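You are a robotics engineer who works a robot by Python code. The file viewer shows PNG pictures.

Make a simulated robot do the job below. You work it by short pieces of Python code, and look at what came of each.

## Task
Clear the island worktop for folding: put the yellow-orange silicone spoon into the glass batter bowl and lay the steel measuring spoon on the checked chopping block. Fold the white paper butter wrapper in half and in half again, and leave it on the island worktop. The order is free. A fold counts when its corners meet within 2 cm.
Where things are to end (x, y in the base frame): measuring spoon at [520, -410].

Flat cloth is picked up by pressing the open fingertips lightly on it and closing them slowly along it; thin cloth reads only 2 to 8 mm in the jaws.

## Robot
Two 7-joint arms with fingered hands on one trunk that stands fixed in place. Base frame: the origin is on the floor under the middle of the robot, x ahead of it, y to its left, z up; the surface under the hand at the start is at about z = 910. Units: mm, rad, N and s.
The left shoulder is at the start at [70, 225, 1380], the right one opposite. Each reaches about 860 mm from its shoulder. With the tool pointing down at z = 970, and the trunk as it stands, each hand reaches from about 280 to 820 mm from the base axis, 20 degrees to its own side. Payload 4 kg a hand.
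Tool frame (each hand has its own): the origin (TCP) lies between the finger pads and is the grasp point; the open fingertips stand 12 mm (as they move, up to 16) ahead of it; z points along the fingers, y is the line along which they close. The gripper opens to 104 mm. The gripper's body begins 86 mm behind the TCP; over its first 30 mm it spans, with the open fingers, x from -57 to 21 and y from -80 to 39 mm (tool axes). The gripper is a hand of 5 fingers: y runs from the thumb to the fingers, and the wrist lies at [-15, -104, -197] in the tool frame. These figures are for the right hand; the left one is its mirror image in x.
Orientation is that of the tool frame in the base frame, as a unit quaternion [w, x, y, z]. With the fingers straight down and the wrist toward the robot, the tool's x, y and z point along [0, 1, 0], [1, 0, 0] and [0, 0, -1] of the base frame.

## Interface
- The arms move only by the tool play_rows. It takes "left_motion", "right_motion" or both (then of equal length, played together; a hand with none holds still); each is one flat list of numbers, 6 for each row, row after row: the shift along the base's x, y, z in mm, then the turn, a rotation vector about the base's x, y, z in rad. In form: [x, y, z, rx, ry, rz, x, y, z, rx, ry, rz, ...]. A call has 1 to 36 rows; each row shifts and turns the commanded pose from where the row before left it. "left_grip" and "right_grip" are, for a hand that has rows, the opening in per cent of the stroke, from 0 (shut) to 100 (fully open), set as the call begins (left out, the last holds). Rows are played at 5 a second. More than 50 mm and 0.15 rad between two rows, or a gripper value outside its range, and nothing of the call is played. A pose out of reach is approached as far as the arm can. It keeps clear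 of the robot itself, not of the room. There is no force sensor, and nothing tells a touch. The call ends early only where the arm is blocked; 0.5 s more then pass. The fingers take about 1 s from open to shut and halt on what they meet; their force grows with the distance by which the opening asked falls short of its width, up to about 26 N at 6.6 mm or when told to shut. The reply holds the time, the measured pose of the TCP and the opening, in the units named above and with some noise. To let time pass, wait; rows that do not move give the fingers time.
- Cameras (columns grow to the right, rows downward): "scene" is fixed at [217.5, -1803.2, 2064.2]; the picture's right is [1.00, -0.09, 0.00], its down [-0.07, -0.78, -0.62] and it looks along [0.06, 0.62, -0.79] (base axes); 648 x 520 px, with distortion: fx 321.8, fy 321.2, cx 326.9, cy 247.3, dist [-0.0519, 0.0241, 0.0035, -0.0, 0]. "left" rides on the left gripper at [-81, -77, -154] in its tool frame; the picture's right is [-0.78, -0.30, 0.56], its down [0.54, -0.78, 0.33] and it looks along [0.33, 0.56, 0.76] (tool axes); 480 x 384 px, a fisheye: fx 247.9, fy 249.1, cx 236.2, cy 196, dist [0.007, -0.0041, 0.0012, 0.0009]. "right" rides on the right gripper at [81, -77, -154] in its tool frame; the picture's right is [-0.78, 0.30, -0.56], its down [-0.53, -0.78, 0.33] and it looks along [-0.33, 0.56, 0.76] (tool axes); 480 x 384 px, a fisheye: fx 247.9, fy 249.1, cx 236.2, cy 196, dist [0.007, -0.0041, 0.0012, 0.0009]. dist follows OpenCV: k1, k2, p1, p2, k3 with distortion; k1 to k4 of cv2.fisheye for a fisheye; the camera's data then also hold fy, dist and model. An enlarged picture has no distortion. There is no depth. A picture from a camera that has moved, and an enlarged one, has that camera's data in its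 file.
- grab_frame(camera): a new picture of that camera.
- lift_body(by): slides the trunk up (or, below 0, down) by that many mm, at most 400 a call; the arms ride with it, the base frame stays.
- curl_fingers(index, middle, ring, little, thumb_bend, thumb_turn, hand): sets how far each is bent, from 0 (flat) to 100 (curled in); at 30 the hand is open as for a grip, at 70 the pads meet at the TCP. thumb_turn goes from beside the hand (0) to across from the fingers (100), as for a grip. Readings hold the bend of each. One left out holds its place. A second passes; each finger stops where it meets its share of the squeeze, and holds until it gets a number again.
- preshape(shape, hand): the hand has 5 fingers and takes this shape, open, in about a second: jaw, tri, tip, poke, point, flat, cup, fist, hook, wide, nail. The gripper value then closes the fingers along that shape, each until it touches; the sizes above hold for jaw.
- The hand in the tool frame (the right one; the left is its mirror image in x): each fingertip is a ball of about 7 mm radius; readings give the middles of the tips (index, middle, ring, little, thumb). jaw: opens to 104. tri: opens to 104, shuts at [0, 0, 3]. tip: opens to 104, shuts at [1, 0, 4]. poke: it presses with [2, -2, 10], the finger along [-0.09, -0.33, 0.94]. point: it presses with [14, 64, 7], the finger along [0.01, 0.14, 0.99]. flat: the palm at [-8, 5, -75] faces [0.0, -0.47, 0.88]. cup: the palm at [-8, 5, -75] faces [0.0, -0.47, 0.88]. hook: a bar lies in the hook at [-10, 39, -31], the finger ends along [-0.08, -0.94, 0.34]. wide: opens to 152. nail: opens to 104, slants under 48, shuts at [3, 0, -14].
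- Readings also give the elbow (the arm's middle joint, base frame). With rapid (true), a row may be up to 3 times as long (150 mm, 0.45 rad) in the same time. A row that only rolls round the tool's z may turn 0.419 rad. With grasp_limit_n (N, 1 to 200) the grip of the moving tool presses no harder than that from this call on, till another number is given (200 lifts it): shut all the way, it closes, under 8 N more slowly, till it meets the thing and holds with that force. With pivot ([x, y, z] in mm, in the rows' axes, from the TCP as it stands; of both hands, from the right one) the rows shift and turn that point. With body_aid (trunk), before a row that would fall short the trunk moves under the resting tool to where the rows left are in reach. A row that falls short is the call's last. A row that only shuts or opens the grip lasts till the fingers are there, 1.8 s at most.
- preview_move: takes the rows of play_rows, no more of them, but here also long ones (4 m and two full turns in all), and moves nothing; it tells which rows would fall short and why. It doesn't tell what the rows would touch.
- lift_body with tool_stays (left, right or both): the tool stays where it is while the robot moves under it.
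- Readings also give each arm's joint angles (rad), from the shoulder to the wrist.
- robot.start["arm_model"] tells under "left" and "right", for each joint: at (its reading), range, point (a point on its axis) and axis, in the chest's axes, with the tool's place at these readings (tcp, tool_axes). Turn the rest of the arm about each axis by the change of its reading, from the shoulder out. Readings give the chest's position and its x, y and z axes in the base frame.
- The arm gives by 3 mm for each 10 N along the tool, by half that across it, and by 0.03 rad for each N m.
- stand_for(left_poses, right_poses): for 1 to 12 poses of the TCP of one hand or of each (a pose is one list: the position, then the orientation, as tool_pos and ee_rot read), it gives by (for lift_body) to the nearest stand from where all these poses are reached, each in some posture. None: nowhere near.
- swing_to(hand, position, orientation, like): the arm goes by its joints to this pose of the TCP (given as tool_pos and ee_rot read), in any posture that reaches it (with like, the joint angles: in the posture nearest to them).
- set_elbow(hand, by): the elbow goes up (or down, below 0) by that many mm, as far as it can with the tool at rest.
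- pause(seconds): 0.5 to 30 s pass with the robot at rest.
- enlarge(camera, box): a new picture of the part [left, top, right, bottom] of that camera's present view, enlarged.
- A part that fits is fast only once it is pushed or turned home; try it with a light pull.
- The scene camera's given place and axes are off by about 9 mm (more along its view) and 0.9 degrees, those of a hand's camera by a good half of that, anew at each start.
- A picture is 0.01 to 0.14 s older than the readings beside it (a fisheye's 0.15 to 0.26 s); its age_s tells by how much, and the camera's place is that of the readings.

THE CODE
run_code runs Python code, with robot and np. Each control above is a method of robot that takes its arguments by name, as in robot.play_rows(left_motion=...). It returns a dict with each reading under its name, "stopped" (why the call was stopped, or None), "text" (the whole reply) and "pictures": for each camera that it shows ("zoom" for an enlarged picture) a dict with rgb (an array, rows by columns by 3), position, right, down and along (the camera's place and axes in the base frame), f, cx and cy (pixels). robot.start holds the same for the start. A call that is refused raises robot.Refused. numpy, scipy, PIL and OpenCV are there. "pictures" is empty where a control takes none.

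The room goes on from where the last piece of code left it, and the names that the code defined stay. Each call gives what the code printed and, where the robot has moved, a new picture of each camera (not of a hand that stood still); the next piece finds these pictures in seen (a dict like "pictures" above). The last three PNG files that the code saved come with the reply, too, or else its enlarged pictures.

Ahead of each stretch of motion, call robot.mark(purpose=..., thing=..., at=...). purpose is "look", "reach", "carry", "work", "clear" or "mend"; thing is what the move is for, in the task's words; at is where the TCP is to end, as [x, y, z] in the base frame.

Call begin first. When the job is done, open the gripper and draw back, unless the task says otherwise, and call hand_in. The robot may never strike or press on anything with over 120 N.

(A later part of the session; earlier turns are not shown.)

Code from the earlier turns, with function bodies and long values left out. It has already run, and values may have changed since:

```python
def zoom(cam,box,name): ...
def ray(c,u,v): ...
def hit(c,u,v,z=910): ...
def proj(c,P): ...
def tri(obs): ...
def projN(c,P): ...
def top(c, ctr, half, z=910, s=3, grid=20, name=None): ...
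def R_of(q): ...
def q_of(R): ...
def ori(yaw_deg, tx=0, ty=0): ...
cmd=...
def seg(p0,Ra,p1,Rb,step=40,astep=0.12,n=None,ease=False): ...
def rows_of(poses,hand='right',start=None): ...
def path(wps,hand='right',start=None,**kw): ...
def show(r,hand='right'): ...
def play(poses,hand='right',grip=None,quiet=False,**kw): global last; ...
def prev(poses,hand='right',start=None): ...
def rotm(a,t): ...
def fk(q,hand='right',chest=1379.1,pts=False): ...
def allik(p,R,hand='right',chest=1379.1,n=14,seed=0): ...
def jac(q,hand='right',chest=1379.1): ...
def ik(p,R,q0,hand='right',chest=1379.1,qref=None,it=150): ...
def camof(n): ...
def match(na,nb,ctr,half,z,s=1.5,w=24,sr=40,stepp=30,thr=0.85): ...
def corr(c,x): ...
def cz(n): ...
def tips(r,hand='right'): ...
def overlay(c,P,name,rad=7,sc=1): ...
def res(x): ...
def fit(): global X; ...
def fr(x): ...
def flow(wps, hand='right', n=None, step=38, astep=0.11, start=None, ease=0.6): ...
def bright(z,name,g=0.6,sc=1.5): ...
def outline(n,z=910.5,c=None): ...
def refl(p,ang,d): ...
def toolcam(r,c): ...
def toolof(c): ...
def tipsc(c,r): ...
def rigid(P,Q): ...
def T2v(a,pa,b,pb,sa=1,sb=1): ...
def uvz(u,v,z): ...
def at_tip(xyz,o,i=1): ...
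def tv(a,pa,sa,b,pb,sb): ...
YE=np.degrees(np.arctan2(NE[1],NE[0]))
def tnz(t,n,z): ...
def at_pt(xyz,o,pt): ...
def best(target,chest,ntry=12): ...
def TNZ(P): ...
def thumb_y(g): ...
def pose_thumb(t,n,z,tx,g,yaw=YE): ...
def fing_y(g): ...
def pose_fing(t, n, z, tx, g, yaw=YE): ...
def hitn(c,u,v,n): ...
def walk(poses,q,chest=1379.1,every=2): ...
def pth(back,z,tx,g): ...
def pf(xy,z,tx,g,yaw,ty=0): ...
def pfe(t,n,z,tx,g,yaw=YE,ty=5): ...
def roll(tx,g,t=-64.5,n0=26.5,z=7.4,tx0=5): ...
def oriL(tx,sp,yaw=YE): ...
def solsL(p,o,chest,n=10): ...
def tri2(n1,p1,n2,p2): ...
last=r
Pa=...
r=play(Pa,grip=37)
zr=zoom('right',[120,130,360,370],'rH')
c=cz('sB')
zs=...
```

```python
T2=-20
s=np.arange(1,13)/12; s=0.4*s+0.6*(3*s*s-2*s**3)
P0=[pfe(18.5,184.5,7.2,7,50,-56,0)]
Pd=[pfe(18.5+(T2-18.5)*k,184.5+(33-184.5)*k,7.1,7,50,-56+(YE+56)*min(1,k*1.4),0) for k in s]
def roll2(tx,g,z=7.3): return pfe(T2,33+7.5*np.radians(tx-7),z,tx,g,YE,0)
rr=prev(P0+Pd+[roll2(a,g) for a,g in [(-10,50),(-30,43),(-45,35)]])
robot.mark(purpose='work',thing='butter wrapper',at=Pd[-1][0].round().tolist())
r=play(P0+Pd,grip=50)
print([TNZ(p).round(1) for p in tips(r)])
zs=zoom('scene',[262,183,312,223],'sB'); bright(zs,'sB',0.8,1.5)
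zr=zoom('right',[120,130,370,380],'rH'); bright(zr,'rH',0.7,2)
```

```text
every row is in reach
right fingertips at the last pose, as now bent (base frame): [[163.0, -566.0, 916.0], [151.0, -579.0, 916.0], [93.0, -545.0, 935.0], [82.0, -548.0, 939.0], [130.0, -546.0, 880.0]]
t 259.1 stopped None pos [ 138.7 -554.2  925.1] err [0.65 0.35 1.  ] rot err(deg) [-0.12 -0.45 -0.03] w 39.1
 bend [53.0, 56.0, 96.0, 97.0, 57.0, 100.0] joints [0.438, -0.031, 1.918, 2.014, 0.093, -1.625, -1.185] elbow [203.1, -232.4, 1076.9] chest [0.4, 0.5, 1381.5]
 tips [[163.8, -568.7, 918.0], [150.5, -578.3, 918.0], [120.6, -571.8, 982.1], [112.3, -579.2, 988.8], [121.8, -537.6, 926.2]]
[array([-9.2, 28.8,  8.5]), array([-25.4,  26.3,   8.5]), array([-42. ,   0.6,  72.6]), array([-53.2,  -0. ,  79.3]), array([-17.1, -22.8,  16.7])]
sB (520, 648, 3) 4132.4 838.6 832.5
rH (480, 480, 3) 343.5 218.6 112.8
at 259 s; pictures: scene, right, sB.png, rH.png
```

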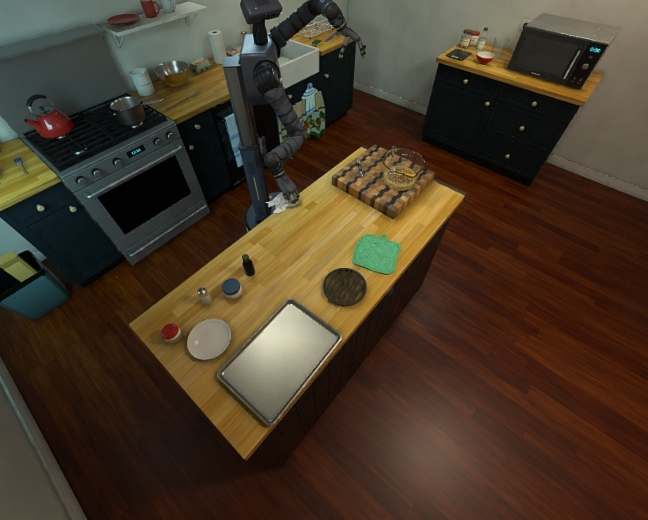

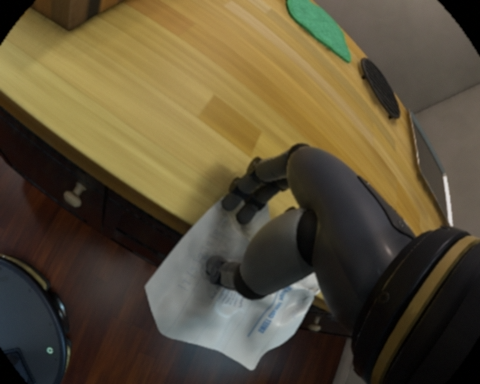

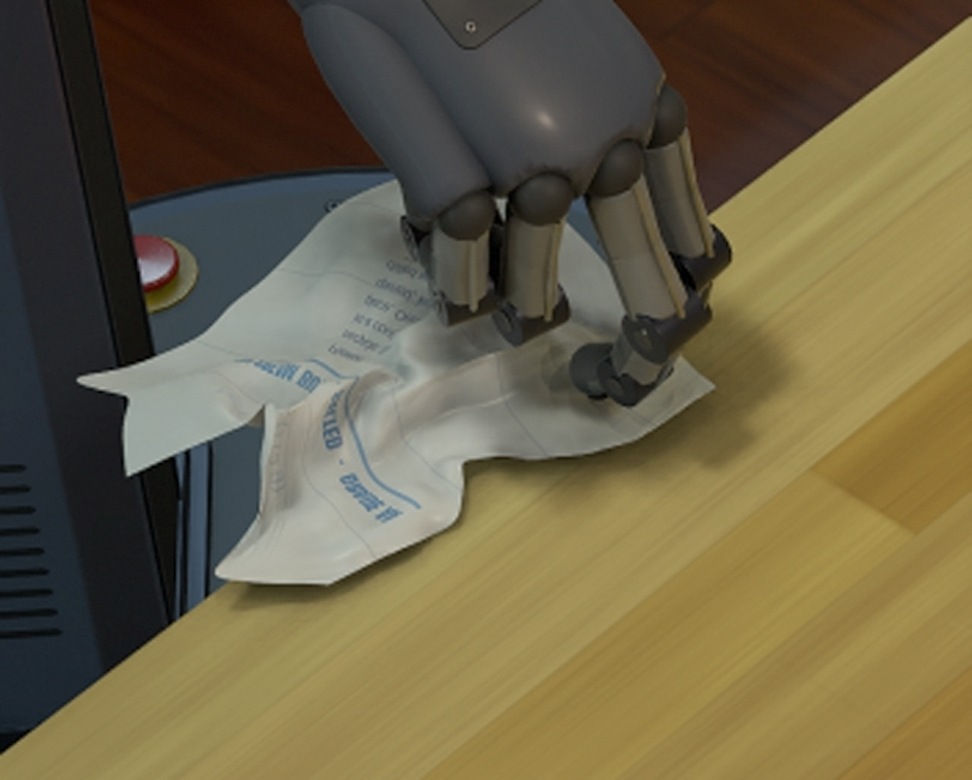

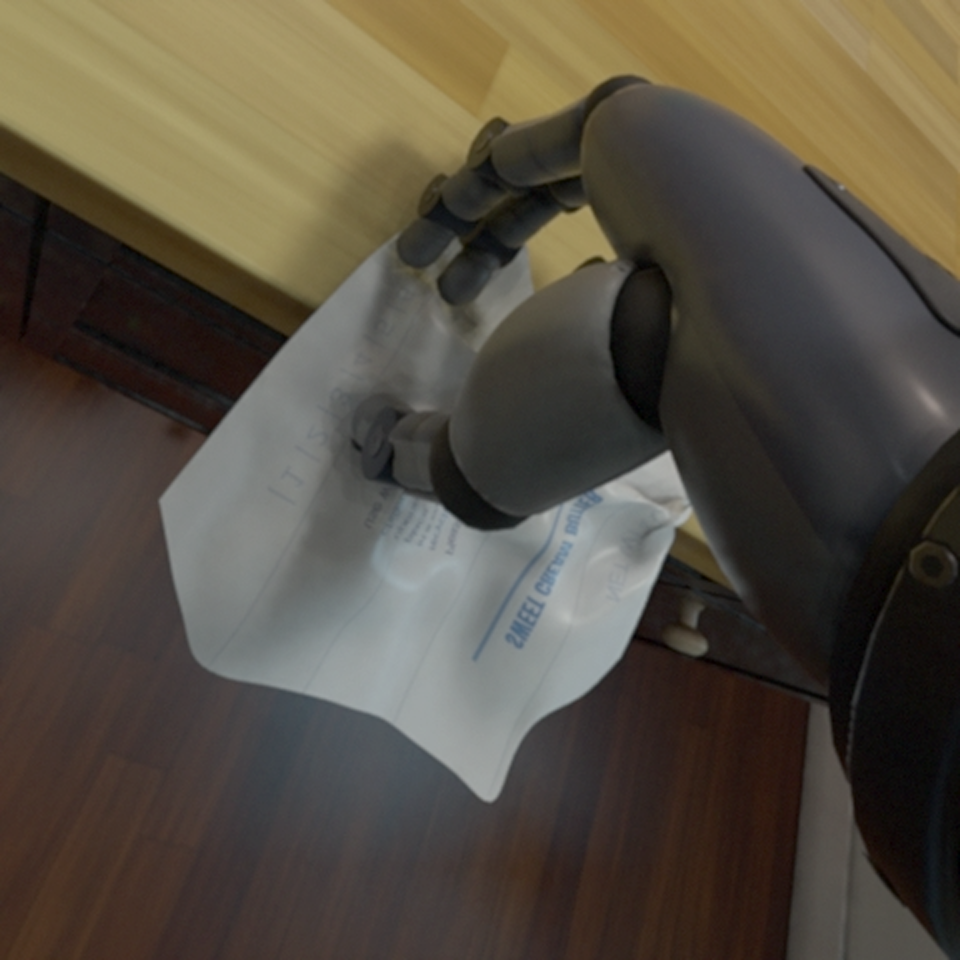

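```python
print(last['text'][-1500:])
for nm,a,b in [('N',(128,475),(620,655)),('L',(76,380),(490,800)),('linestart',(225,363),(474,660)),('apex-',(268,404),(690,510))]:
    P,e=tv('sB',a,1.5,'rH',b,2); print(nm,TNZ(P).round(),round(e,1))
c=cz('rH')
for nm,a,zs in [('I',(159,501),(-6,0,6)),('4',(365,362),(1,4)),('5',(384,328),(1,4)),('1',(296,476),(0,6)),('bar45',(375,345),(1,4))]:
    print(nm,[TNZ(hit(c,a[0]/2,a[1]/2,909.5+z)).round(1) for z in zs])
c=cz('sB')
for nm,a,zs in [('F',(715,389),(5,12)),('ridge title',(340,380),(18,25)),('A',(216,573),(5,12))]:
    print(nm,[TNZ(hit(c,a[0]/1.5,a[1]/1.5,909.5+z)).round() for z in zs])
```

```text
time: 259.1
left_tool_pos: [502.6, -28.2, 1400.8]
left_ee_rot: [0.0, 0.707, 0.707, 0.0]
left_gripper_width: 103.7
left_shape: jaw
left_bend: [30.0, 30.0, 30.0, 30.0, 30.0, 97.0]
left_fingertips: [[-6.0, 57.6, 3.0], [10.7, 59.0, 3.8], [27.9, 59.6, -0.8], [42.8, 56.2, -19.5], [-0.3, -58.9, 1.4]]
left_joint angles: [2.124, 0.257, -1.532, 1.667, 1.484, -1.593, 1.407]
left_elbow: [343.8, 287.6, 1551.3]
right_tool_pos: [138.7, -554.2, 925.1]
right_ee_rot: [-0.054, 0.923, 0.38, -0.02]
right_gripper_width: 39.1
right_shape: tri
right_bend: [53.0, 56.0, 96.0, 97.0, 57.0, 100.0]
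right_fingertips: [[7.6, 28.6, 3.9], [-8.6, 26.1, 4.1], [-25.0, -6.8, -56.7], [-36.1, -8.2, -63.3], [-0.3, -23.7, 1.6]]
right_joint angles: [0.438, -0.031, 1.918, 2.014, 0.093, -1.625, -1.185]
right_elbow: [203.1, -232.4, 1076.9]
right joints allow a turn about the tool's z of: [1.571, -3.491]
trunk travel left (down, up): [-875.0, 65.0]
chest position: [0.4, 0.5, 1381.5]
chest axes: [[1.0, 0.0001, 0.0001], [-0.0001, 1.0, -0.0003], [-0.0001, 0.0003, 1.0]]
N [-130.  -47.    2.] 0.3
L [-107.  -94.  -10.] 0.2
linestart [-81. -63.  -3.] 1.2
apex- [-110.   -7.   37.] 0.7
I [array([ 18.4, -59.9,  -6. ]), array([ 19.6, -59.9,   0. ]), array([ 20.8, -59.9,   6. ])]
4 [array([-12.7,  -6.6,   1. ]), array([-11.6,  -7.4,   4. ])]
5 [array([-13.7,   5.1,   1. ]), array([-12.5,   4. ,   4. ])]
1 [array([ -8.8, -41.7,   0. ]), array([ -6.7, -42.3,   6. ])]
bar45 [array([-13.3,  -0.8,   1. ]), array([-12.2,  -1.7,   4. ])]
F [array([-10.,  52.,   5.]), array([-15.,  58.,  12.])]
ridge title [array([-80., -16.,  18.]), array([-85., -10.,  25.])]
A [array([-142.,   -0.,    5.]), array([-147.,    6.,   12.])]
at 259 s; pictures: none, as the robot has not moved
```

```python
r=play([roll2(3,50,7.4),roll2(0,50,7.5),roll2(0,50,7.5)],grip=51)
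print([TNZ(p).round(1) for p in tips(r)])
zs=zoom('scene',[262,183,312,223],'sB'); bright(zs,'sB',0.8,1.5)
zr=zoom('right',[120,130,370,380],'rH'); bright(zr,'rH',0.7,2)
```

```text
t 260.2 stopped None pos [ 135.9 -552.8  923.3] err [-1.03  0.63  2.8 ] rot err(deg) [-0.38 -0.28  0.16] w 52.6
 bend [50.0, 49.0, 95.0, 96.0, 50.0, 100.0] joints [0.485, -0.044, 2.04, 2.03, 0.223, -1.59, -1.311] elbow [216.7, -226.7, 1084.9] chest [0.3, 1.2, 1381.0]
 tips [[164.9, -568.7, 918.9], [154.4, -583.5, 920.1], [112.8, -564.1, 979.1], [104.1, -572.6, 985.2], [110.0, -528.5, 920.4]]
[array([-8.4, 29.6,  9.4]), array([-26.3,  32.8,  10.6]), array([-42.1, -10.3,  69.6]), array([-54.3, -10.4,  75.7]), array([-19.1, -37.6,  10.9])]
sB (520, 648, 3) 4132.4 838.6 832.5
rH (480, 480, 3) 343.5 218.6 112.8
at 260 s; pictures: scene, right, sB.png, rH.png
```

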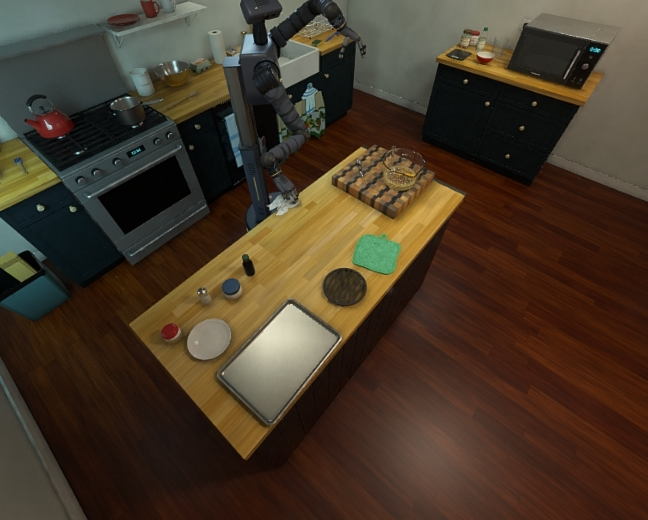

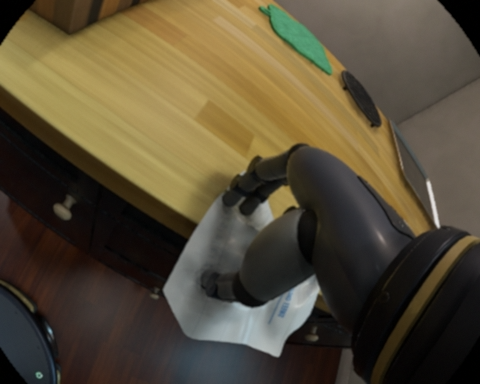

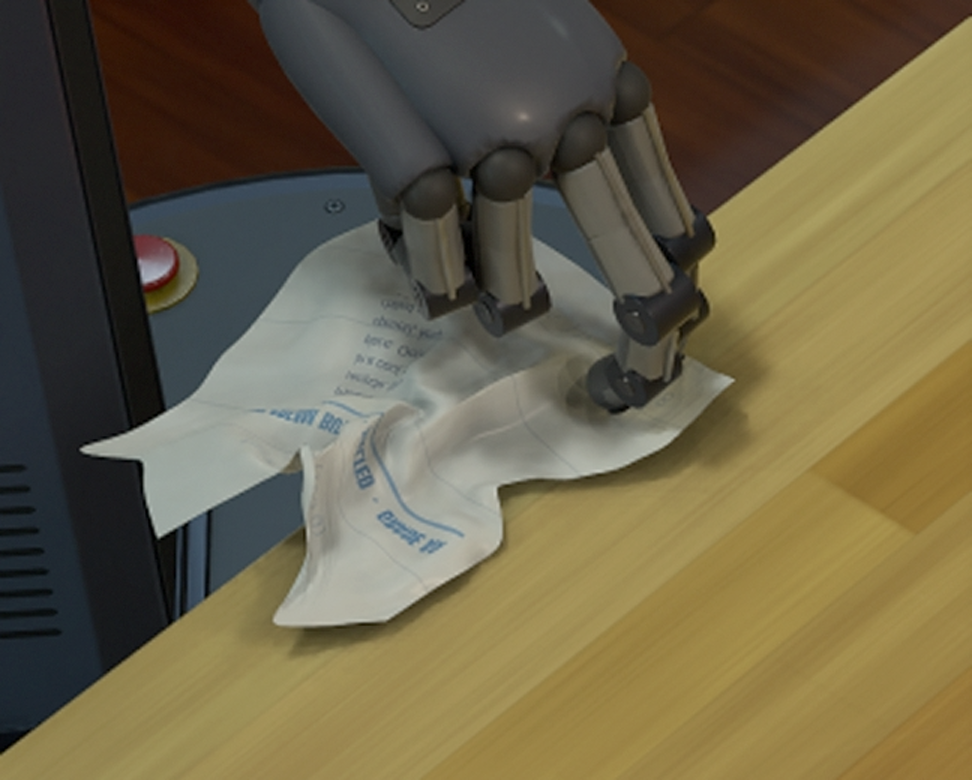

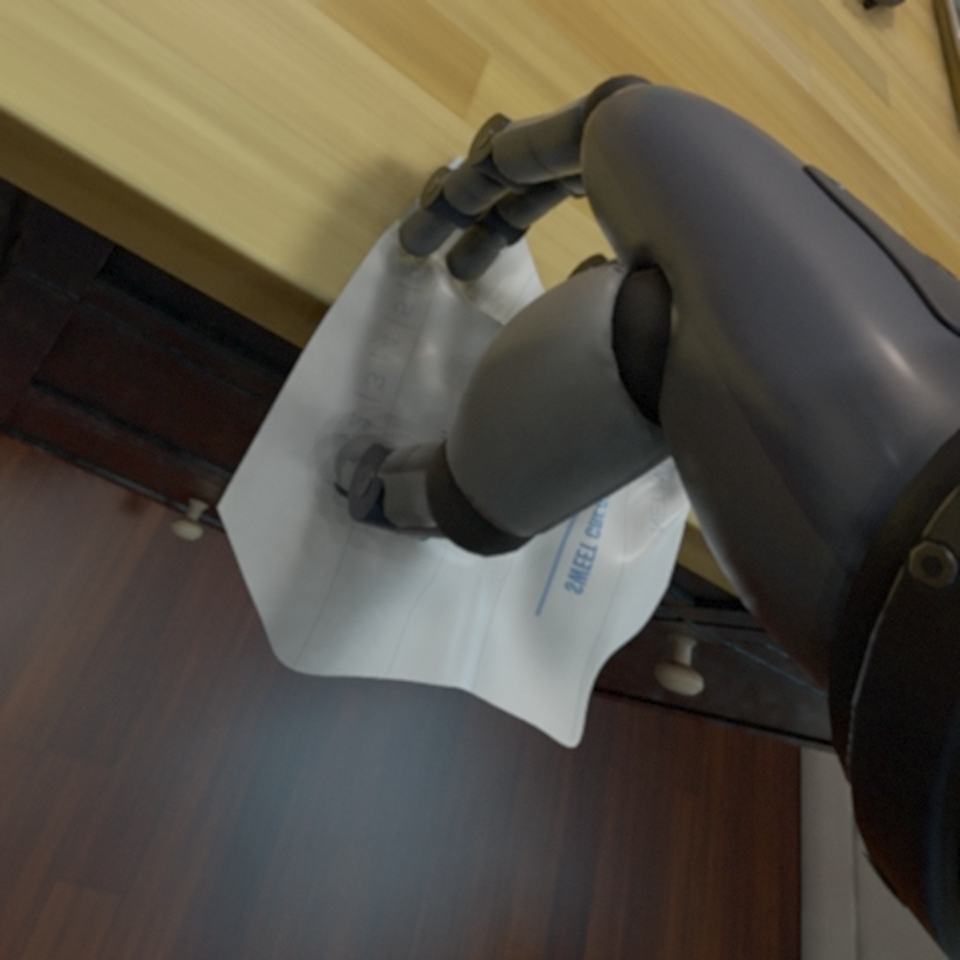

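```python
for nm,a,b in [('L',(80,450),(575,746)),('linestart',(240,412),(538,615)),('F',(735,379),(462,157))]:
    P,e=tv('sB',a,1.5,'rH',b,2); print(nm,TNZ(P).round(),round(e,1))
c=cz('rH')
for nm,a,zs in [('I',(217,510),(-12,-6,0)),('4',(386,350),(1,4)),('5',(398,317),(1,4)),('2',(366,425),(0,6)),('bar45',(392,334),(1,4))]:
    print(nm,[TNZ(hit(c,a[0]/2,a[1]/2,909.5+z)).round(1) for z in zs])
c=cz('sB')
for nm,a,zs in [('F',(735,379),(5,12)),('ridge title',(378,415),(18,25)),('A',(274,623),(5,12)),('apex-',(303,447),(32,38)),('N',(158,538),(-8,2))]:
    print(nm,[TNZ(hit(c,a[0]/1.5,a[1]/1.5,909.5+z)).round() for z in zs])
```

```text
L [-123.  -75.  -13.] 0.4
linestart [-91. -48.  -4.] 1.5
F [-10.  61.  14.] 0.2
I [array([  5.9, -57.5, -12. ]), array([  7.5, -58.3,  -6. ]), array([  9.2, -59.1,   0. ])]
4 [array([-15.2,  -4. ,   1. ]), array([-13.9,  -5.4,   4. ])]
5 [array([-15.,   7.,   1.]), array([-13.7,   5.4,   4. ])]
2 [array([-18.1, -25.3,   0. ]), array([-15.5, -27.3,   6. ])]
bar45 [array([-15.1,   1.3,   1. ]), array([-13.9,  -0.2,   4. ])]
F [array([-4., 54.,  5.]), array([-9., 59., 12.])]
ridge title [array([-83.,   1.,  18.]), array([-87.,   7.,  25.])]
A [array([-145.,   24.,    5.]), array([-150.,   30.,   12.])]
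apex- [array([-113.,    7.,   32.]), array([-117.,   12.,   38.])]
N [array([-135.,  -32.,   -8.]), array([-141.,  -23.,    2.])]
at 260 s; pictures: none, as the robot has not moved
```

```python
def roll2(tx,g,z=7.7): return pfe(T2,30.3+7.5*np.radians(tx),z,tx,g,YE,0)
robot.mark(purpose='work',thing='butter wrapper',at=roll2(-45,30)[0].round().tolist())
r=play([roll2(0,44),roll2(0,43)],grip=43)
print([TNZ(p).round(1) for p in tips(r)])
if abs(r['right_gripper_width']-44.7)<4:
    r=play([roll2(a,43) for a in (-6,-13,-20)],quiet=True)
    r=play([roll2(a,37) for a in (-27,-34)],grip=37,grasp_limit_n=6,quiet=True)
    r=play([roll2(a,31) for a in (-40,-45)],grip=31)
    print([TNZ(p).round(1) for p in tips(r)])
zs=zoom('scene',[262,183,312,223],'sB'); bright(zs,'sB',0.8,1.5)
zr=zoom('right',[120,130,370,380],'rH'); bright(zr,'rH',0.6,2)
```

```text
t 261.4 stopped None pos [ 139.4 -554.5  919.7] err [ 1.16  0.24 -1.  ] rot err(deg) [-0.06 -0.15  0.16] w 25.5
 bend [68.0, 67.0, 98.0, 99.0, 84.0, 100.0] joints [0.543, -0.017, 2.08, 2.021, 0.176, -1.593, -1.372] elbow [231.5, -239.9, 1092.5] chest [-1.0, -0.1, 1380.0]
 tips [[154.3, -558.4, 919.4], [143.5, -571.6, 919.4], [117.7, -566.2, 979.3], [108.7, -573.3, 985.9], [139.0, -552.2, 924.8]]
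[array([-8.7, 14.9,  9.9]), array([-25.7,  16.6,   9.9]), array([-40.2,  -5.4,  69.8]), array([-51.6,  -6.7,  76.4]), array([-15.1,  -0.3,  15.3])]
sB (520, 648, 3) 4132.4 838.6 832.5
rH (480, 480, 3) 343.5 218.6 112.8
at 264 s; pictures: scene, right, sB.png, rH.png
```

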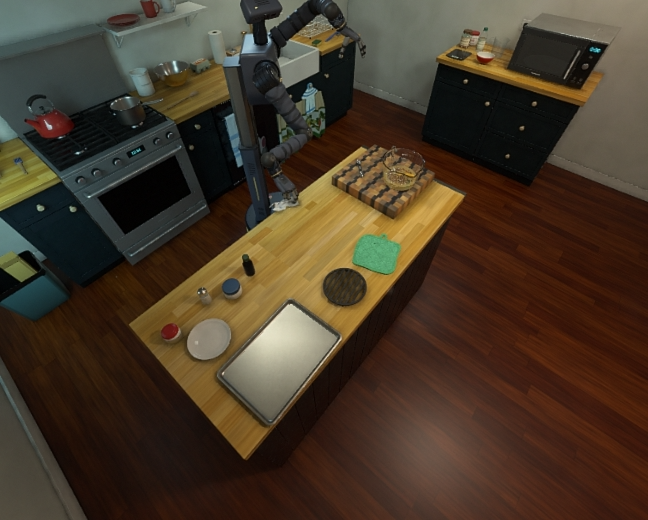

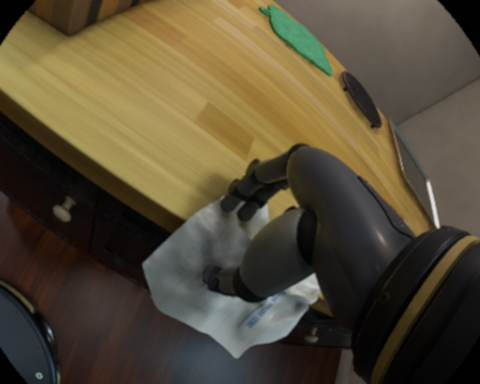

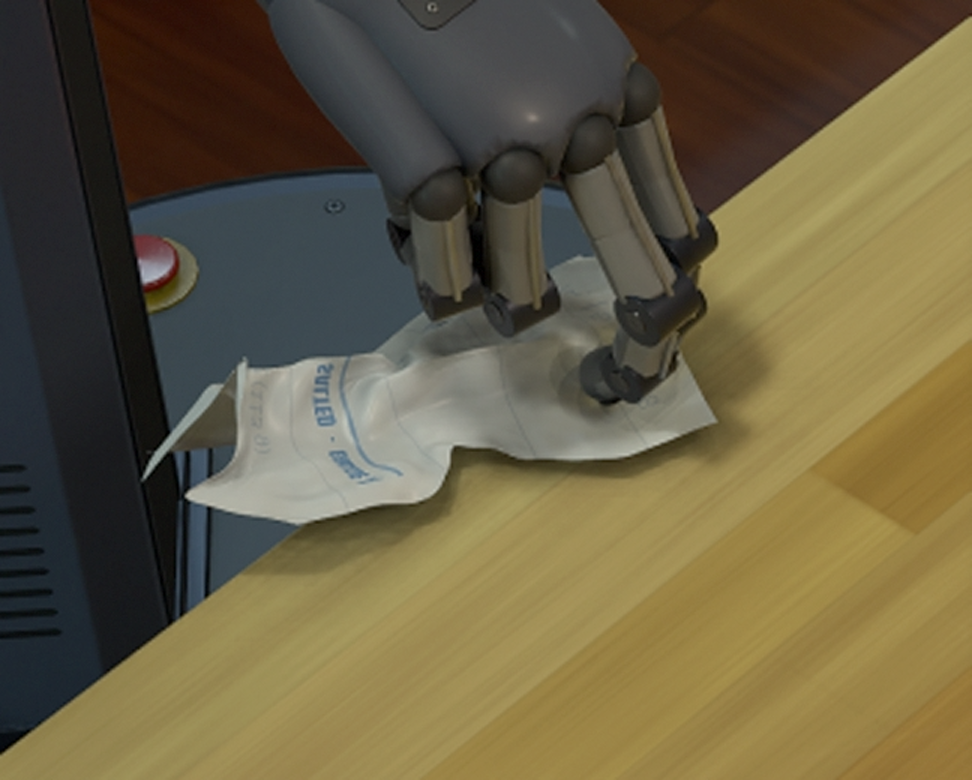

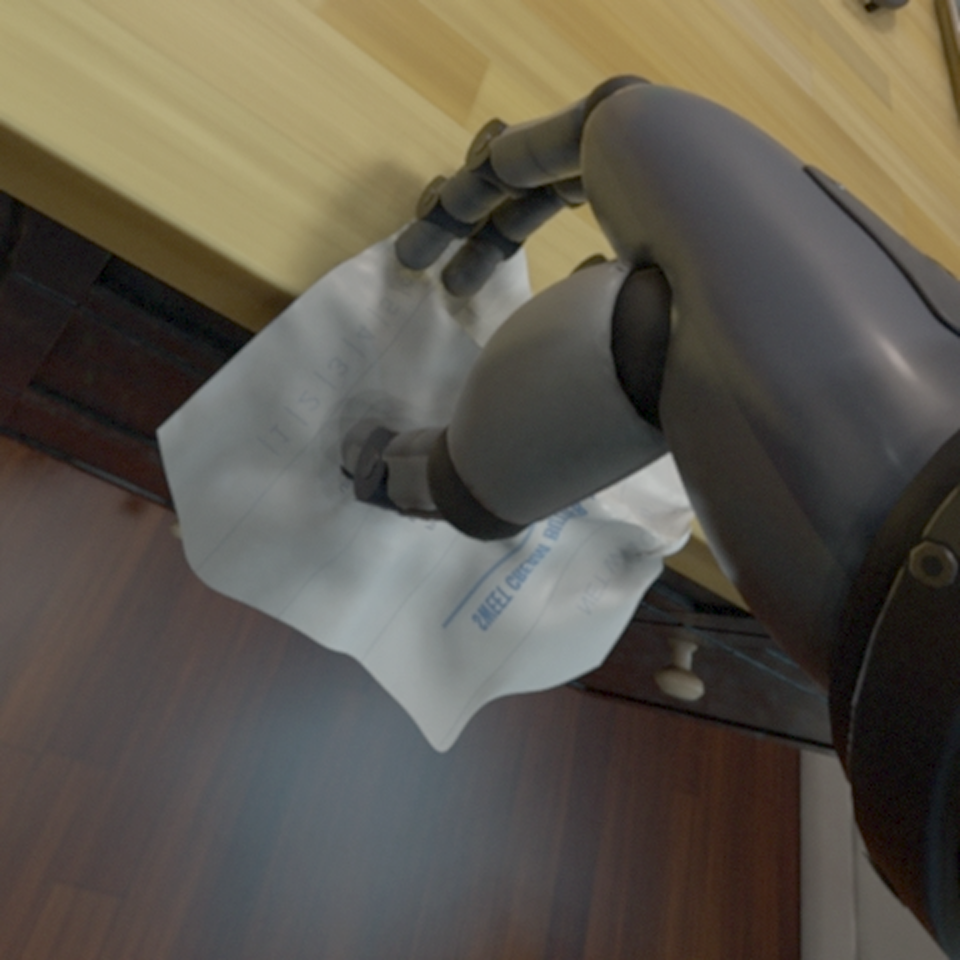

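```python
r=robot.grab_frame(camera='right'); print(r['text'][-900:])
```

```text
taken
at 264 s; pictures: none, as the robot has not moved
```

```python
r=robot.pause(seconds=0.5); last=r; show(r,'right')
print([TNZ(p).round(1) for p in tips(r)])
zs=zoom('scene',[262,183,312,223],'sB'); bright(zs,'sB',0.8,1.5)
zr=zoom('right',[120,130,370,380],'rH'); bright(zr,'rH',0.6,2)
```

```text
t 264.7 stopped None pos [ 138.8 -554.2  921.2] err [0.56 0.54 0.5 ] rot err(deg) [-0.42 -0.17  0.16] w 44.8
 bend [53.0, 53.0, 95.0, 96.0, 54.0, 100.0] joints [0.543, -0.016, 2.079, 2.026, 0.178, -1.595, -1.372] elbow [228.7, -235.5, 1090.1] chest [0.3, -0.1, 1380.7]
 tips [[166.3, -568.9, 918.2], [152.6, -581.0, 917.8], [116.6, -566.3, 977.7], [107.6, -573.8, 983.5], [117.4, -533.3, 918.4]]
[array([-7.5, 30.7,  8.7]), array([-25.8,  29.7,   8.3]), array([-41. ,  -6.1,  68.2]), array([-52.6,  -7.1,  74. ]), array([-17.2, -28.9,   8.9])]
sB (520, 648, 3) 4132.4 838.6 832.5
rH (480, 480, 3) 343.5 218.6 112.8
at 265 s; pictures: scene, sB.png, rH.png
```

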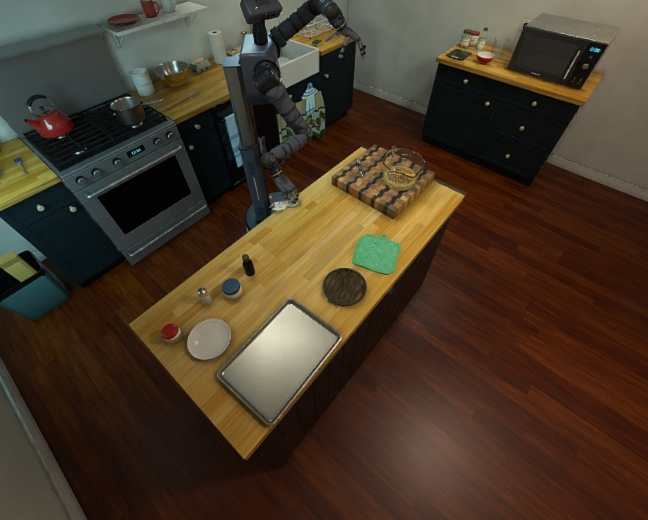

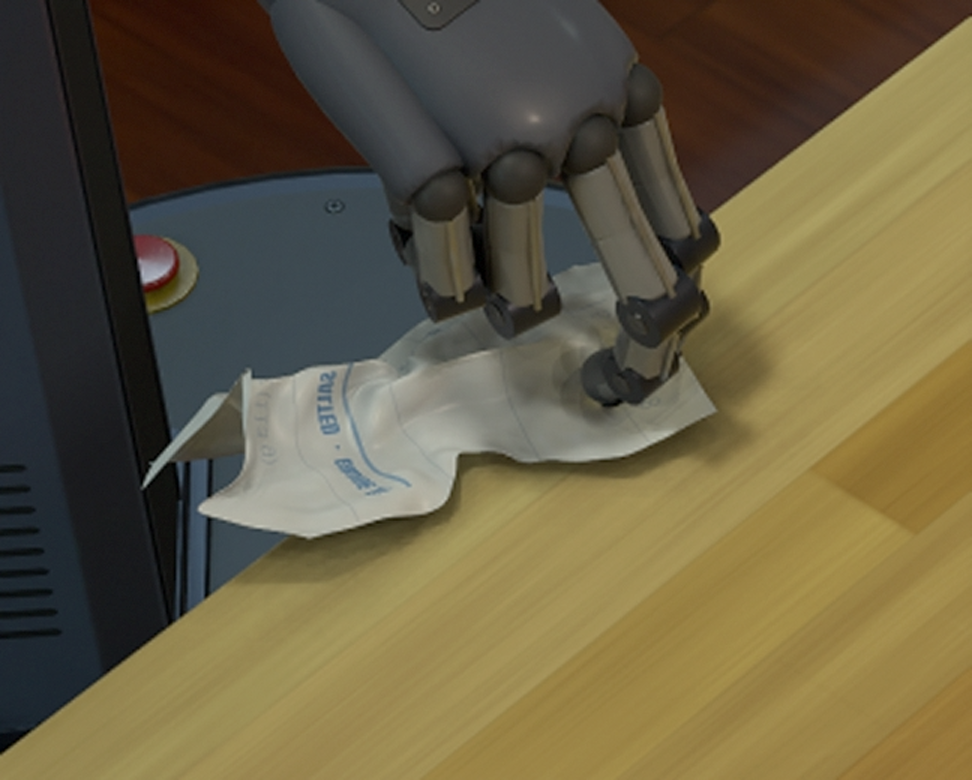

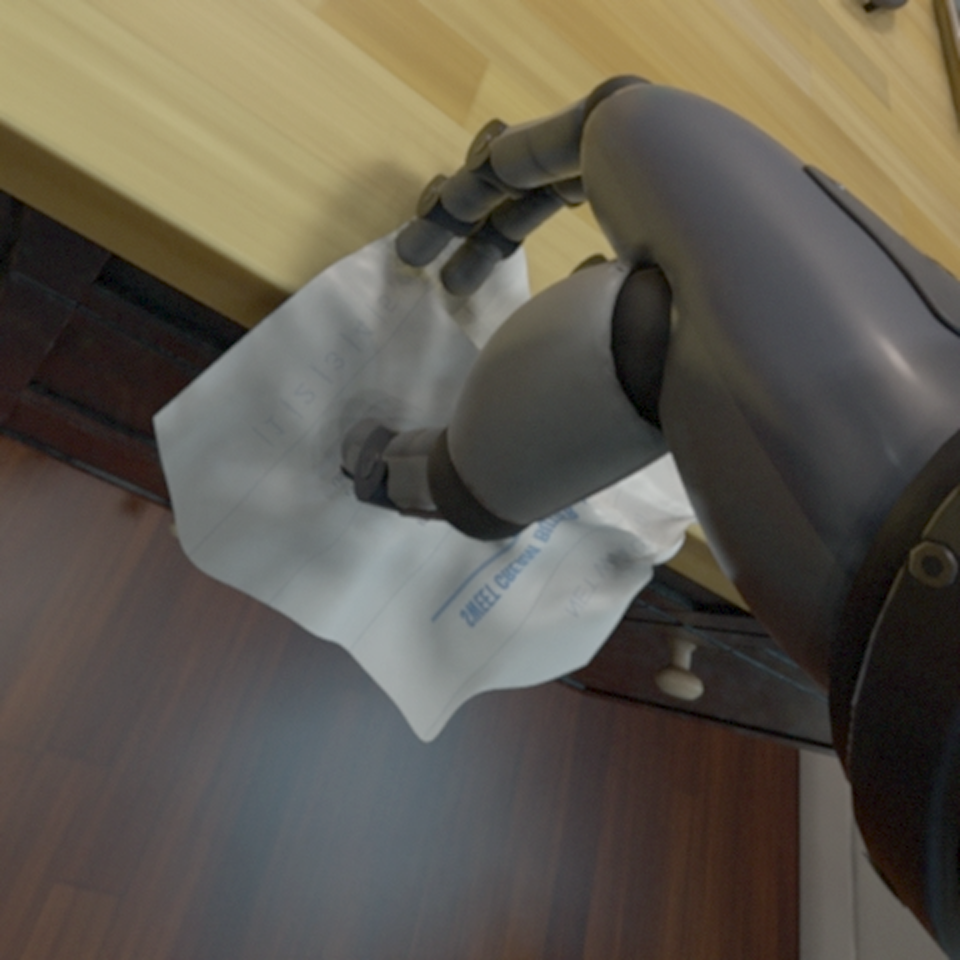

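```python
for nm,a,b in [('N',(143,490),(587,665)),('I',(598,263),(152,418)),('apex-',(247,369),(690,528))]:
    P,e=tv('sB',a,1.5,'rH',b,2); print(nm,TNZ(P).round(),round(e,1))
c=cz('rH')
for nm,a,zs in [('I',(152,418),(-30,-20,-10)),('4',(365,332),(-6,0)),('5',(390,305),(0,4)),('2',(304,395),(-20,-10)),('1',(272,425),(-25,-15)),('L',(427,741),(-60,-40))]:
    print(nm,[TNZ(hit(c,a[0]/2,a[1]/2,909.5+z)).round(1) for z in zs])
c=cz('sB')
for nm,a,zs in [('F',(718,412),(3,10)),('ridge title',(352,362),(10,20)),('A',(198,510),(10,20)),('D',(458,455),(1,6)),('8',(648,403),(0,2))]:
    print(nm,[TNZ(hit(c,a[0]/1.5,a[1]/1.5,909.5+z)).round() for z in zs])
```

```text
N [-124.  -51.  -11.] 0.4
I [ 29. -36. -30.] 2.8
apex- [-106.  -18.   39.] 1.3
I [array([ 26.5, -37.8, -30. ]), array([ 28. , -39.8, -20. ]), array([ 29.4, -41.9, -10. ])]
4 [array([-11.8,   4.7,  -6. ]), array([-9.6,  1.8,  0. ])]
5 [array([-13.7,  13.5,   0. ]), array([-12.1,  11.3,   4. ])]
2 [array([ -7., -16., -20.]), array([ -3.7, -19.2, -10. ])]
1 [array([ -3.4, -26.4, -25. ]), array([ -0.4, -29.1, -15. ])]
L [array([-107.4,  -84.4,  -60. ]), array([-93.3, -83.9, -40. ])]
F [array([-14.,  57.,   3.]), array([-19.,  63.,  10.])]
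ridge title [array([-68., -25.,  10.]), array([-74., -16.,  20.])]
A [array([-132.,  -16.,   10.]), array([-139.,   -8.,   20.])]
D [array([-69.,  14.,   1.]), array([-72.,  18.,   6.])]
8 [array([-22.,  38.,   0.]), array([-23.,  40.,   2.])]
at 265 s; pictures: none, as the robot has not moved
```

```python
robot.mark(purpose='mend',thing='butter wrapper',at=cmd['right'][0].round().tolist())
r=robot.curl_fingers(index=55,middle=51,hand='right'); last=r; show(r,'right')
print([TNZ(p).round(1) for p in tips(r)])
zs=zoom('scene',[262,183,312,223],'sB'); bright(zs,'sB',0.8,1.5)
zr=zoom('right',[120,130,370,380],'rH'); bright(zr,'rH',0.6,2)
```

```text
t 266.5 stopped None pos [ 138.5 -553.7  921.7] err [0.26 1.04 1.  ] rot err(deg) [-0.42 -0.17  0.16] w 41.9
 bend [55.0, 51.0, 95.0, 96.0, 54.0, 100.0] joints [0.543, -0.016, 2.079, 2.026, 0.178, -1.595, -1.372] elbow [228.7, -235.5, 1090.1] chest [0.1, 0.3, 1380.7]
 tips [[161.0, -568.2, 918.0], [153.2, -585.1, 917.5], [116.3, -565.8, 978.2], [107.3, -573.3, 984.0], [117.1, -532.8, 918.9]]
[array([-10.8,  26.5,   8.5]), array([-28.2,  33. ,   8. ]), array([-40.8,  -6.7,  68.7]), array([-52.5,  -7.7,  74.5]), array([-17.1, -29.5,   9.4])]
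sB (520, 648, 3) 4132.4 838.6 832.5
rH (480, 480, 3) 343.5 218.6 112.8
at 268 s; pictures: scene, sB.png, rH.png
```

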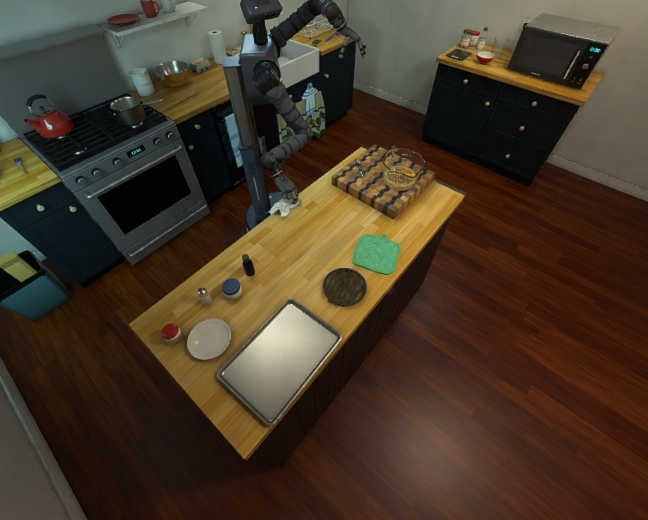

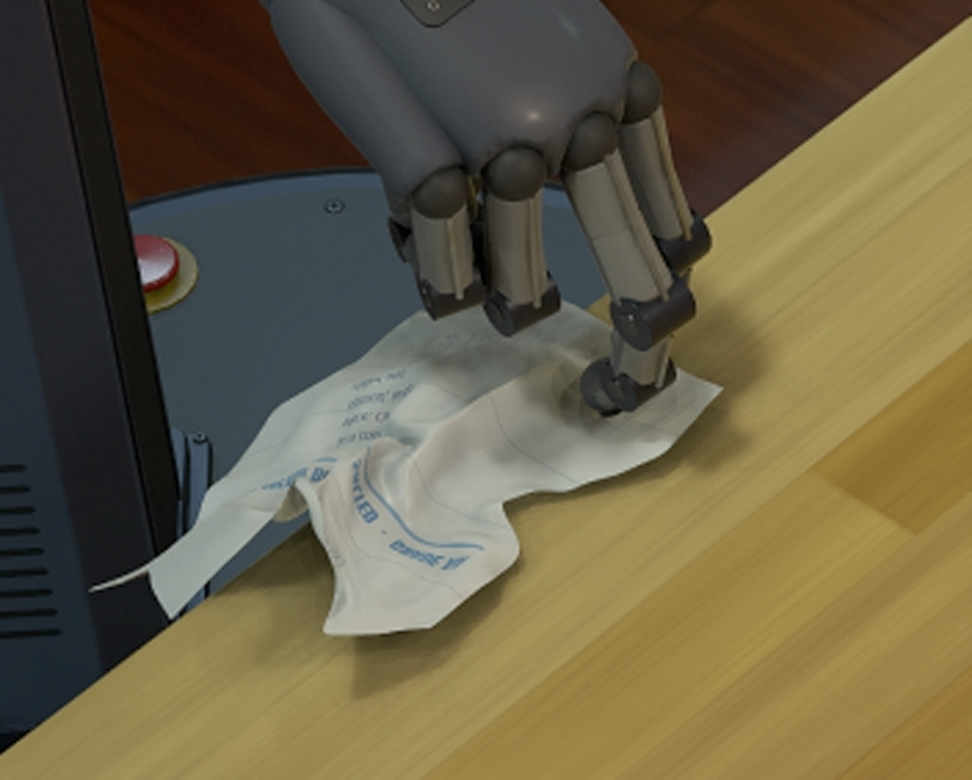

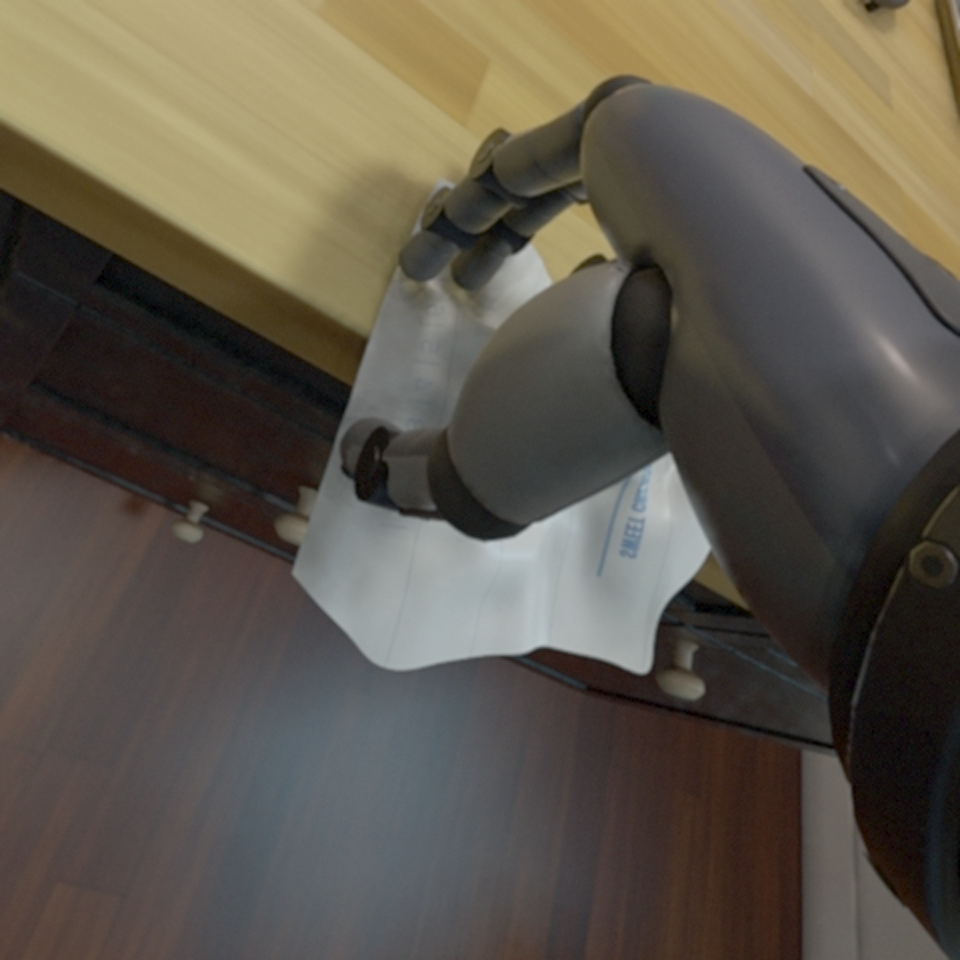

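```python
for nm,a,b in [('L',(88,591),(645,673)),('F',(724,388),(441,181)),('linestart',(262,489),(599,576))]:
    P,e=tv('sB',a,1.5,'rH',b,2); print(nm,TNZ(P).round(),round(e,1))
c=cz('rH')
for nm,a,zs in [('I',(292,573),(-30,-20,-10)),('4',(430,356),(-3,3)),('5',(436,322),(0,4))]:
    print(nm,[TNZ(hit(c,a[0]/2,a[1]/2,909.5+z)).round(1) for z in zs])
c=cz('sB')
for nm,a,zs in [('ridge title',(368,445),(18,25)),('apex-',(299,480),(32,38)),('D',(503,503),(1,6))]:
    print(nm,[TNZ(hit(c,a[0]/1.5,a[1]/1.5,909.5+z)).round() for z in zs])
```

```text
L [-154.  -43.  -20.] 1.6
F [-9. 56.  8.] 0.9
linestart [-109.  -25.   -4.] 4.2
I [array([-25.7, -58.4, -30. ]), array([-21.6, -59.4, -20. ]), array([-17.5, -60.4, -10. ])]
4 [array([-30.7,   6.9,  -3. ]), array([-27.6,   4. ,   3. ])]
5 [array([-27.3,  16.3,   0. ]), array([-25.3,  14.1,   4. ])]
ridge title [array([-92.,   7.,  18.]), array([-97.,  13.,  25.])]
apex- [array([-122.,   14.,   32.]), array([-126.,   19.,   38.])]
D [array([-74.,  36.,   1.]), array([-77.,  40.,   6.])]
at 268 s; pictures: none, as the robot has not moved
```

```python
r=robot.curl_fingers(index=54,middle=52,hand='right'); last=r; show(r,'right')
print([TNZ(p).round(1) for p in tips(r)])
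zs=zoom('scene',[262,183,312,223],'sB'); bright(zs,'sB',0.8,1.5)
zr=zoom('right',[120,130,370,380],'rH'); bright(zr,'rH',0.6,2)
```

```text
t 268.9 stopped None pos [ 139.1 -554.3  921.5] err [0.86 0.44 0.8 ] rot err(deg) [-0.42 -0.17  0.16] w 44.1
 bend [53.0, 52.0, 95.0, 96.0, 53.0, 100.0] joints [0.543, -0.016, 2.079, 2.026, 0.18, -1.597, -1.372] elbow [228.7, -235.5, 1090.1] chest [0.3, -0.2, 1380.7]
 tips [[163.3, -569.1, 918.1], [153.0, -582.8, 917.6], [116.9, -566.4, 978.0], [107.9, -573.9, 983.8], [117.7, -533.4, 918.7]]
[array([-9.8, 28.8,  8.6]), array([-26.8,  31.3,   8.1]), array([-40.8,  -5.8,  68.5]), array([-52.5,  -6.8,  74.3]), array([-17.1, -28.6,   9.2])]
sB (520, 648, 3) 4132.4 838.6 832.5
rH (480, 480, 3) 343.5 218.6 112.8
at 271 s; pictures: scene, sB.png, rH.png
```

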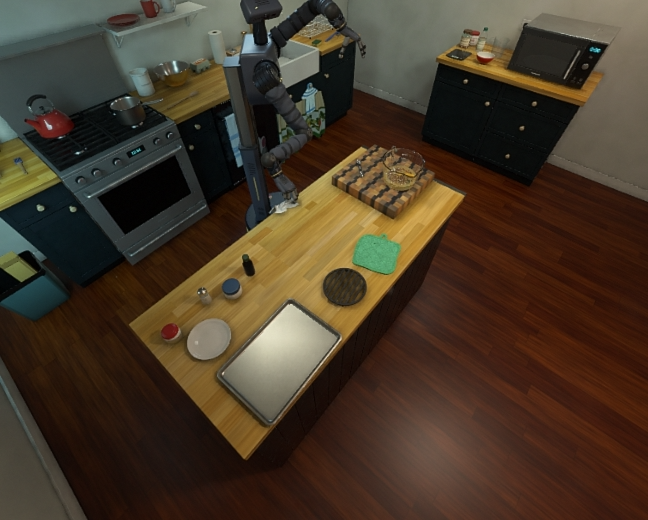

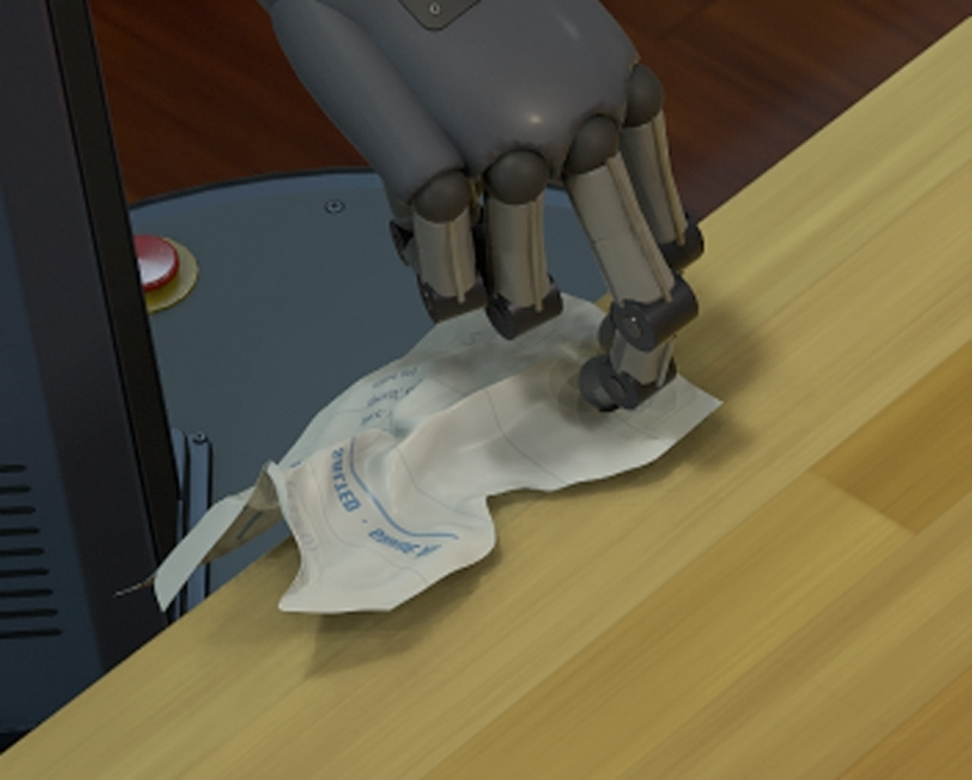

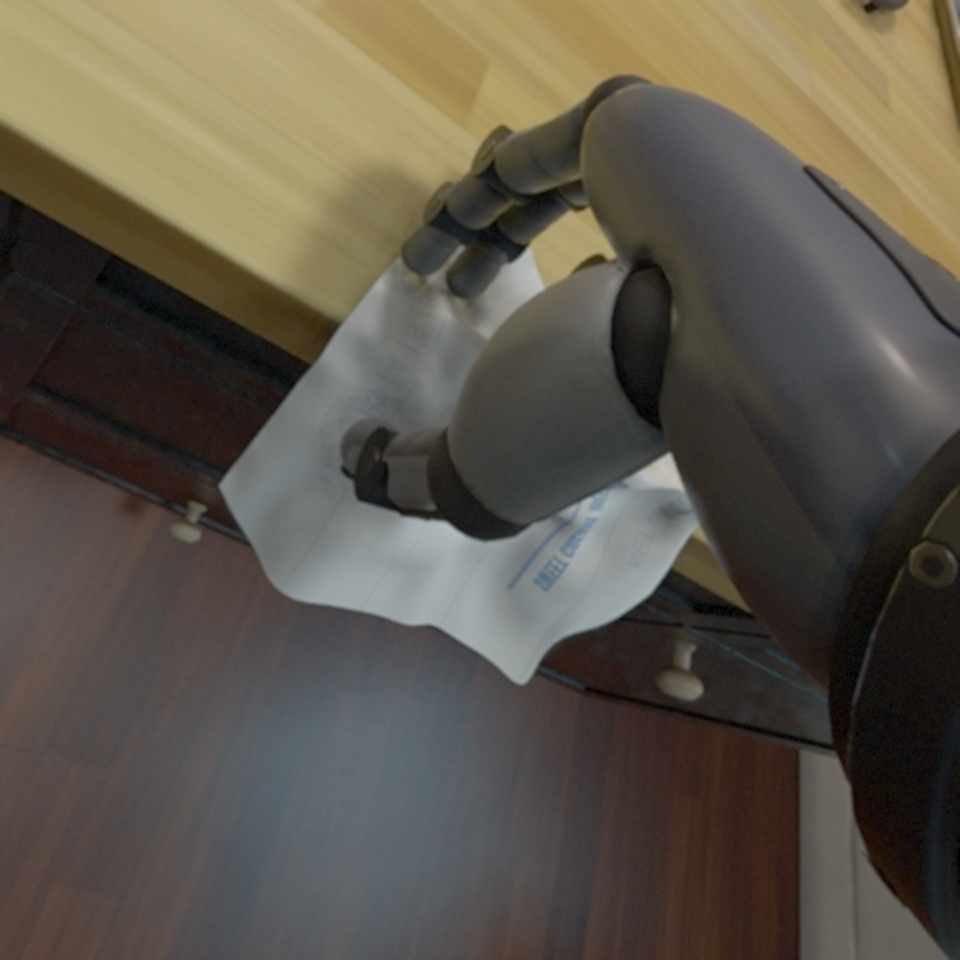

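```python
for nm,a,b in [('L',(115,595),(523,684)),('2',(475,339),(352,440)),('apex-',(270,463),(700,505))]:
    P,e=tv('sB',a,1.5,'rH',b,2); print(nm,TNZ(P).round(),round(e,1))
c=cz('rH')
for nm,a,zs in [('I',(219,486),(-40,-30,-20)),('4',(399,363),(-3,3)),('5',(413,328),(0,4)),('3',(380,400),(-10,-4)),('bar45',(406,345),(0,3))]:
    print(nm,[TNZ(hit(c,a[0]/2,a[1]/2,909.5+z)).round(1) for z in zs])
c=cz('sB')
for nm,a,zs in [('ridge title',(355,438),(15,22)),('F',(723,403),(3,8)),('D',(487,495),(1,6))]:
    print(nm,[TNZ(hit(c,a[0]/1.5,a[1]/1.5,909.5+z)).round() for z in zs])
```

```text
L [-132.  -59.  -50.] 1.0
2 [-23. -24. -14.] 1.9
apex- [-119.   -2.   26.] 1.3
I [array([  0.7, -44.2, -40. ]), array([  3.3, -45.8, -30. ]), array([  6. , -47.4, -20. ])]
4 [array([-22.2,   0.2,  -3. ]), array([-19.5,  -2.5,   3. ])]
5 [array([-21.2,  10.8,   0. ]), array([-19.3,   8.7,   4. ])]
3 [array([-23.8,  -9.8, -10. ]), array([-21.1, -12.1,  -4. ])]
bar45 [array([-21. ,   4.8,   0. ]), array([-19.6,   3.4,   3. ])]
ridge title [array([-91.,   0.,  15.]), array([-95.,   6.,  22.])]
F [array([-11.,  56.,   3.]), array([-15.,  60.,   8.])]
D [array([-74.,  31.,   1.]), array([-78.,  35.,   6.])]
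at 271 s; pictures: none, as the robot has not moved
```

```python
robot.mark(purpose='work',thing='butter wrapper',at=roll2(-45,43)[0].round().tolist())
r=play([roll2(a,43,7.6) for a in (-5,-12,-19,-25)],quiet=True)
r=robot.curl_fingers(thumb_bend=60,hand='right'); last=r; show(r,'right')
r=play([roll2(a,43,7.6) for a in (-31,-38,-45)])
print([TNZ(p).round(1) for p in tips(r)])
zs=zoom('scene',[262,183,312,223],'sB'); bright(zs,'sB',0.8,1.5)
zr=zoom('right',[120,130,370,380],'rH'); bright(zr,'rH',0.6,2)
```

```text
t 273.6 stopped None pos [ 137.1 -552.3  909.2] err [0.27 1.02 1.34] rot err(deg) [-0.2  -0.12  0.15] w 34.7
 bend [54.0, 51.0, 95.0, 96.0, 60.0, 100.0] joints [0.541, -0.028, 2.391, 1.902, 0.74, -1.587, -1.686] elbow [228.8, -229.6, 1092.0] chest [0.2, -0.1, 1380.9]
 tips [[159.8, -568.0, 917.3], [149.9, -581.4, 918.9], [98.6, -548.2, 957.5], [87.9, -554.1, 962.2], [125.1, -538.9, 898.0]]
t 274.8 stopped None pos [ 139.  -552.8  898.7] err [ 0.6   2.11 -0.11] rot err(deg) [0.01 0.19 0.21] w 35.0
 bend [54.0, 52.0, 95.0, 96.0, 60.0, 100.0] joints [0.464, -0.014, 2.519, 1.641, 1.131, -1.646, -1.901] elbow [202.7, -235.1, 1076.0] chest [0.3, -0.5, 1380.9]
 tips [[158.8, -564.8, 916.7], [148.3, -578.3, 917.8], [90.3, -538.4, 934.1], [78.7, -543.4, 937.4], [130.4, -542.8, 882.1]]
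[array([-10. ,  22.5,   7.2]), array([-27. ,  24.8,   8.3]), array([-40.1, -44.4,  24.6]), array([-51.8, -49.1,  27.9]), array([-14.7, -13. , -27.4])]
sB (520, 648, 3) 4132.4 838.6 832.5
rH (480, 480, 3) 343.5 218.6 112.8
at 277 s; pictures: scene, right, sB.png, rH.png
```

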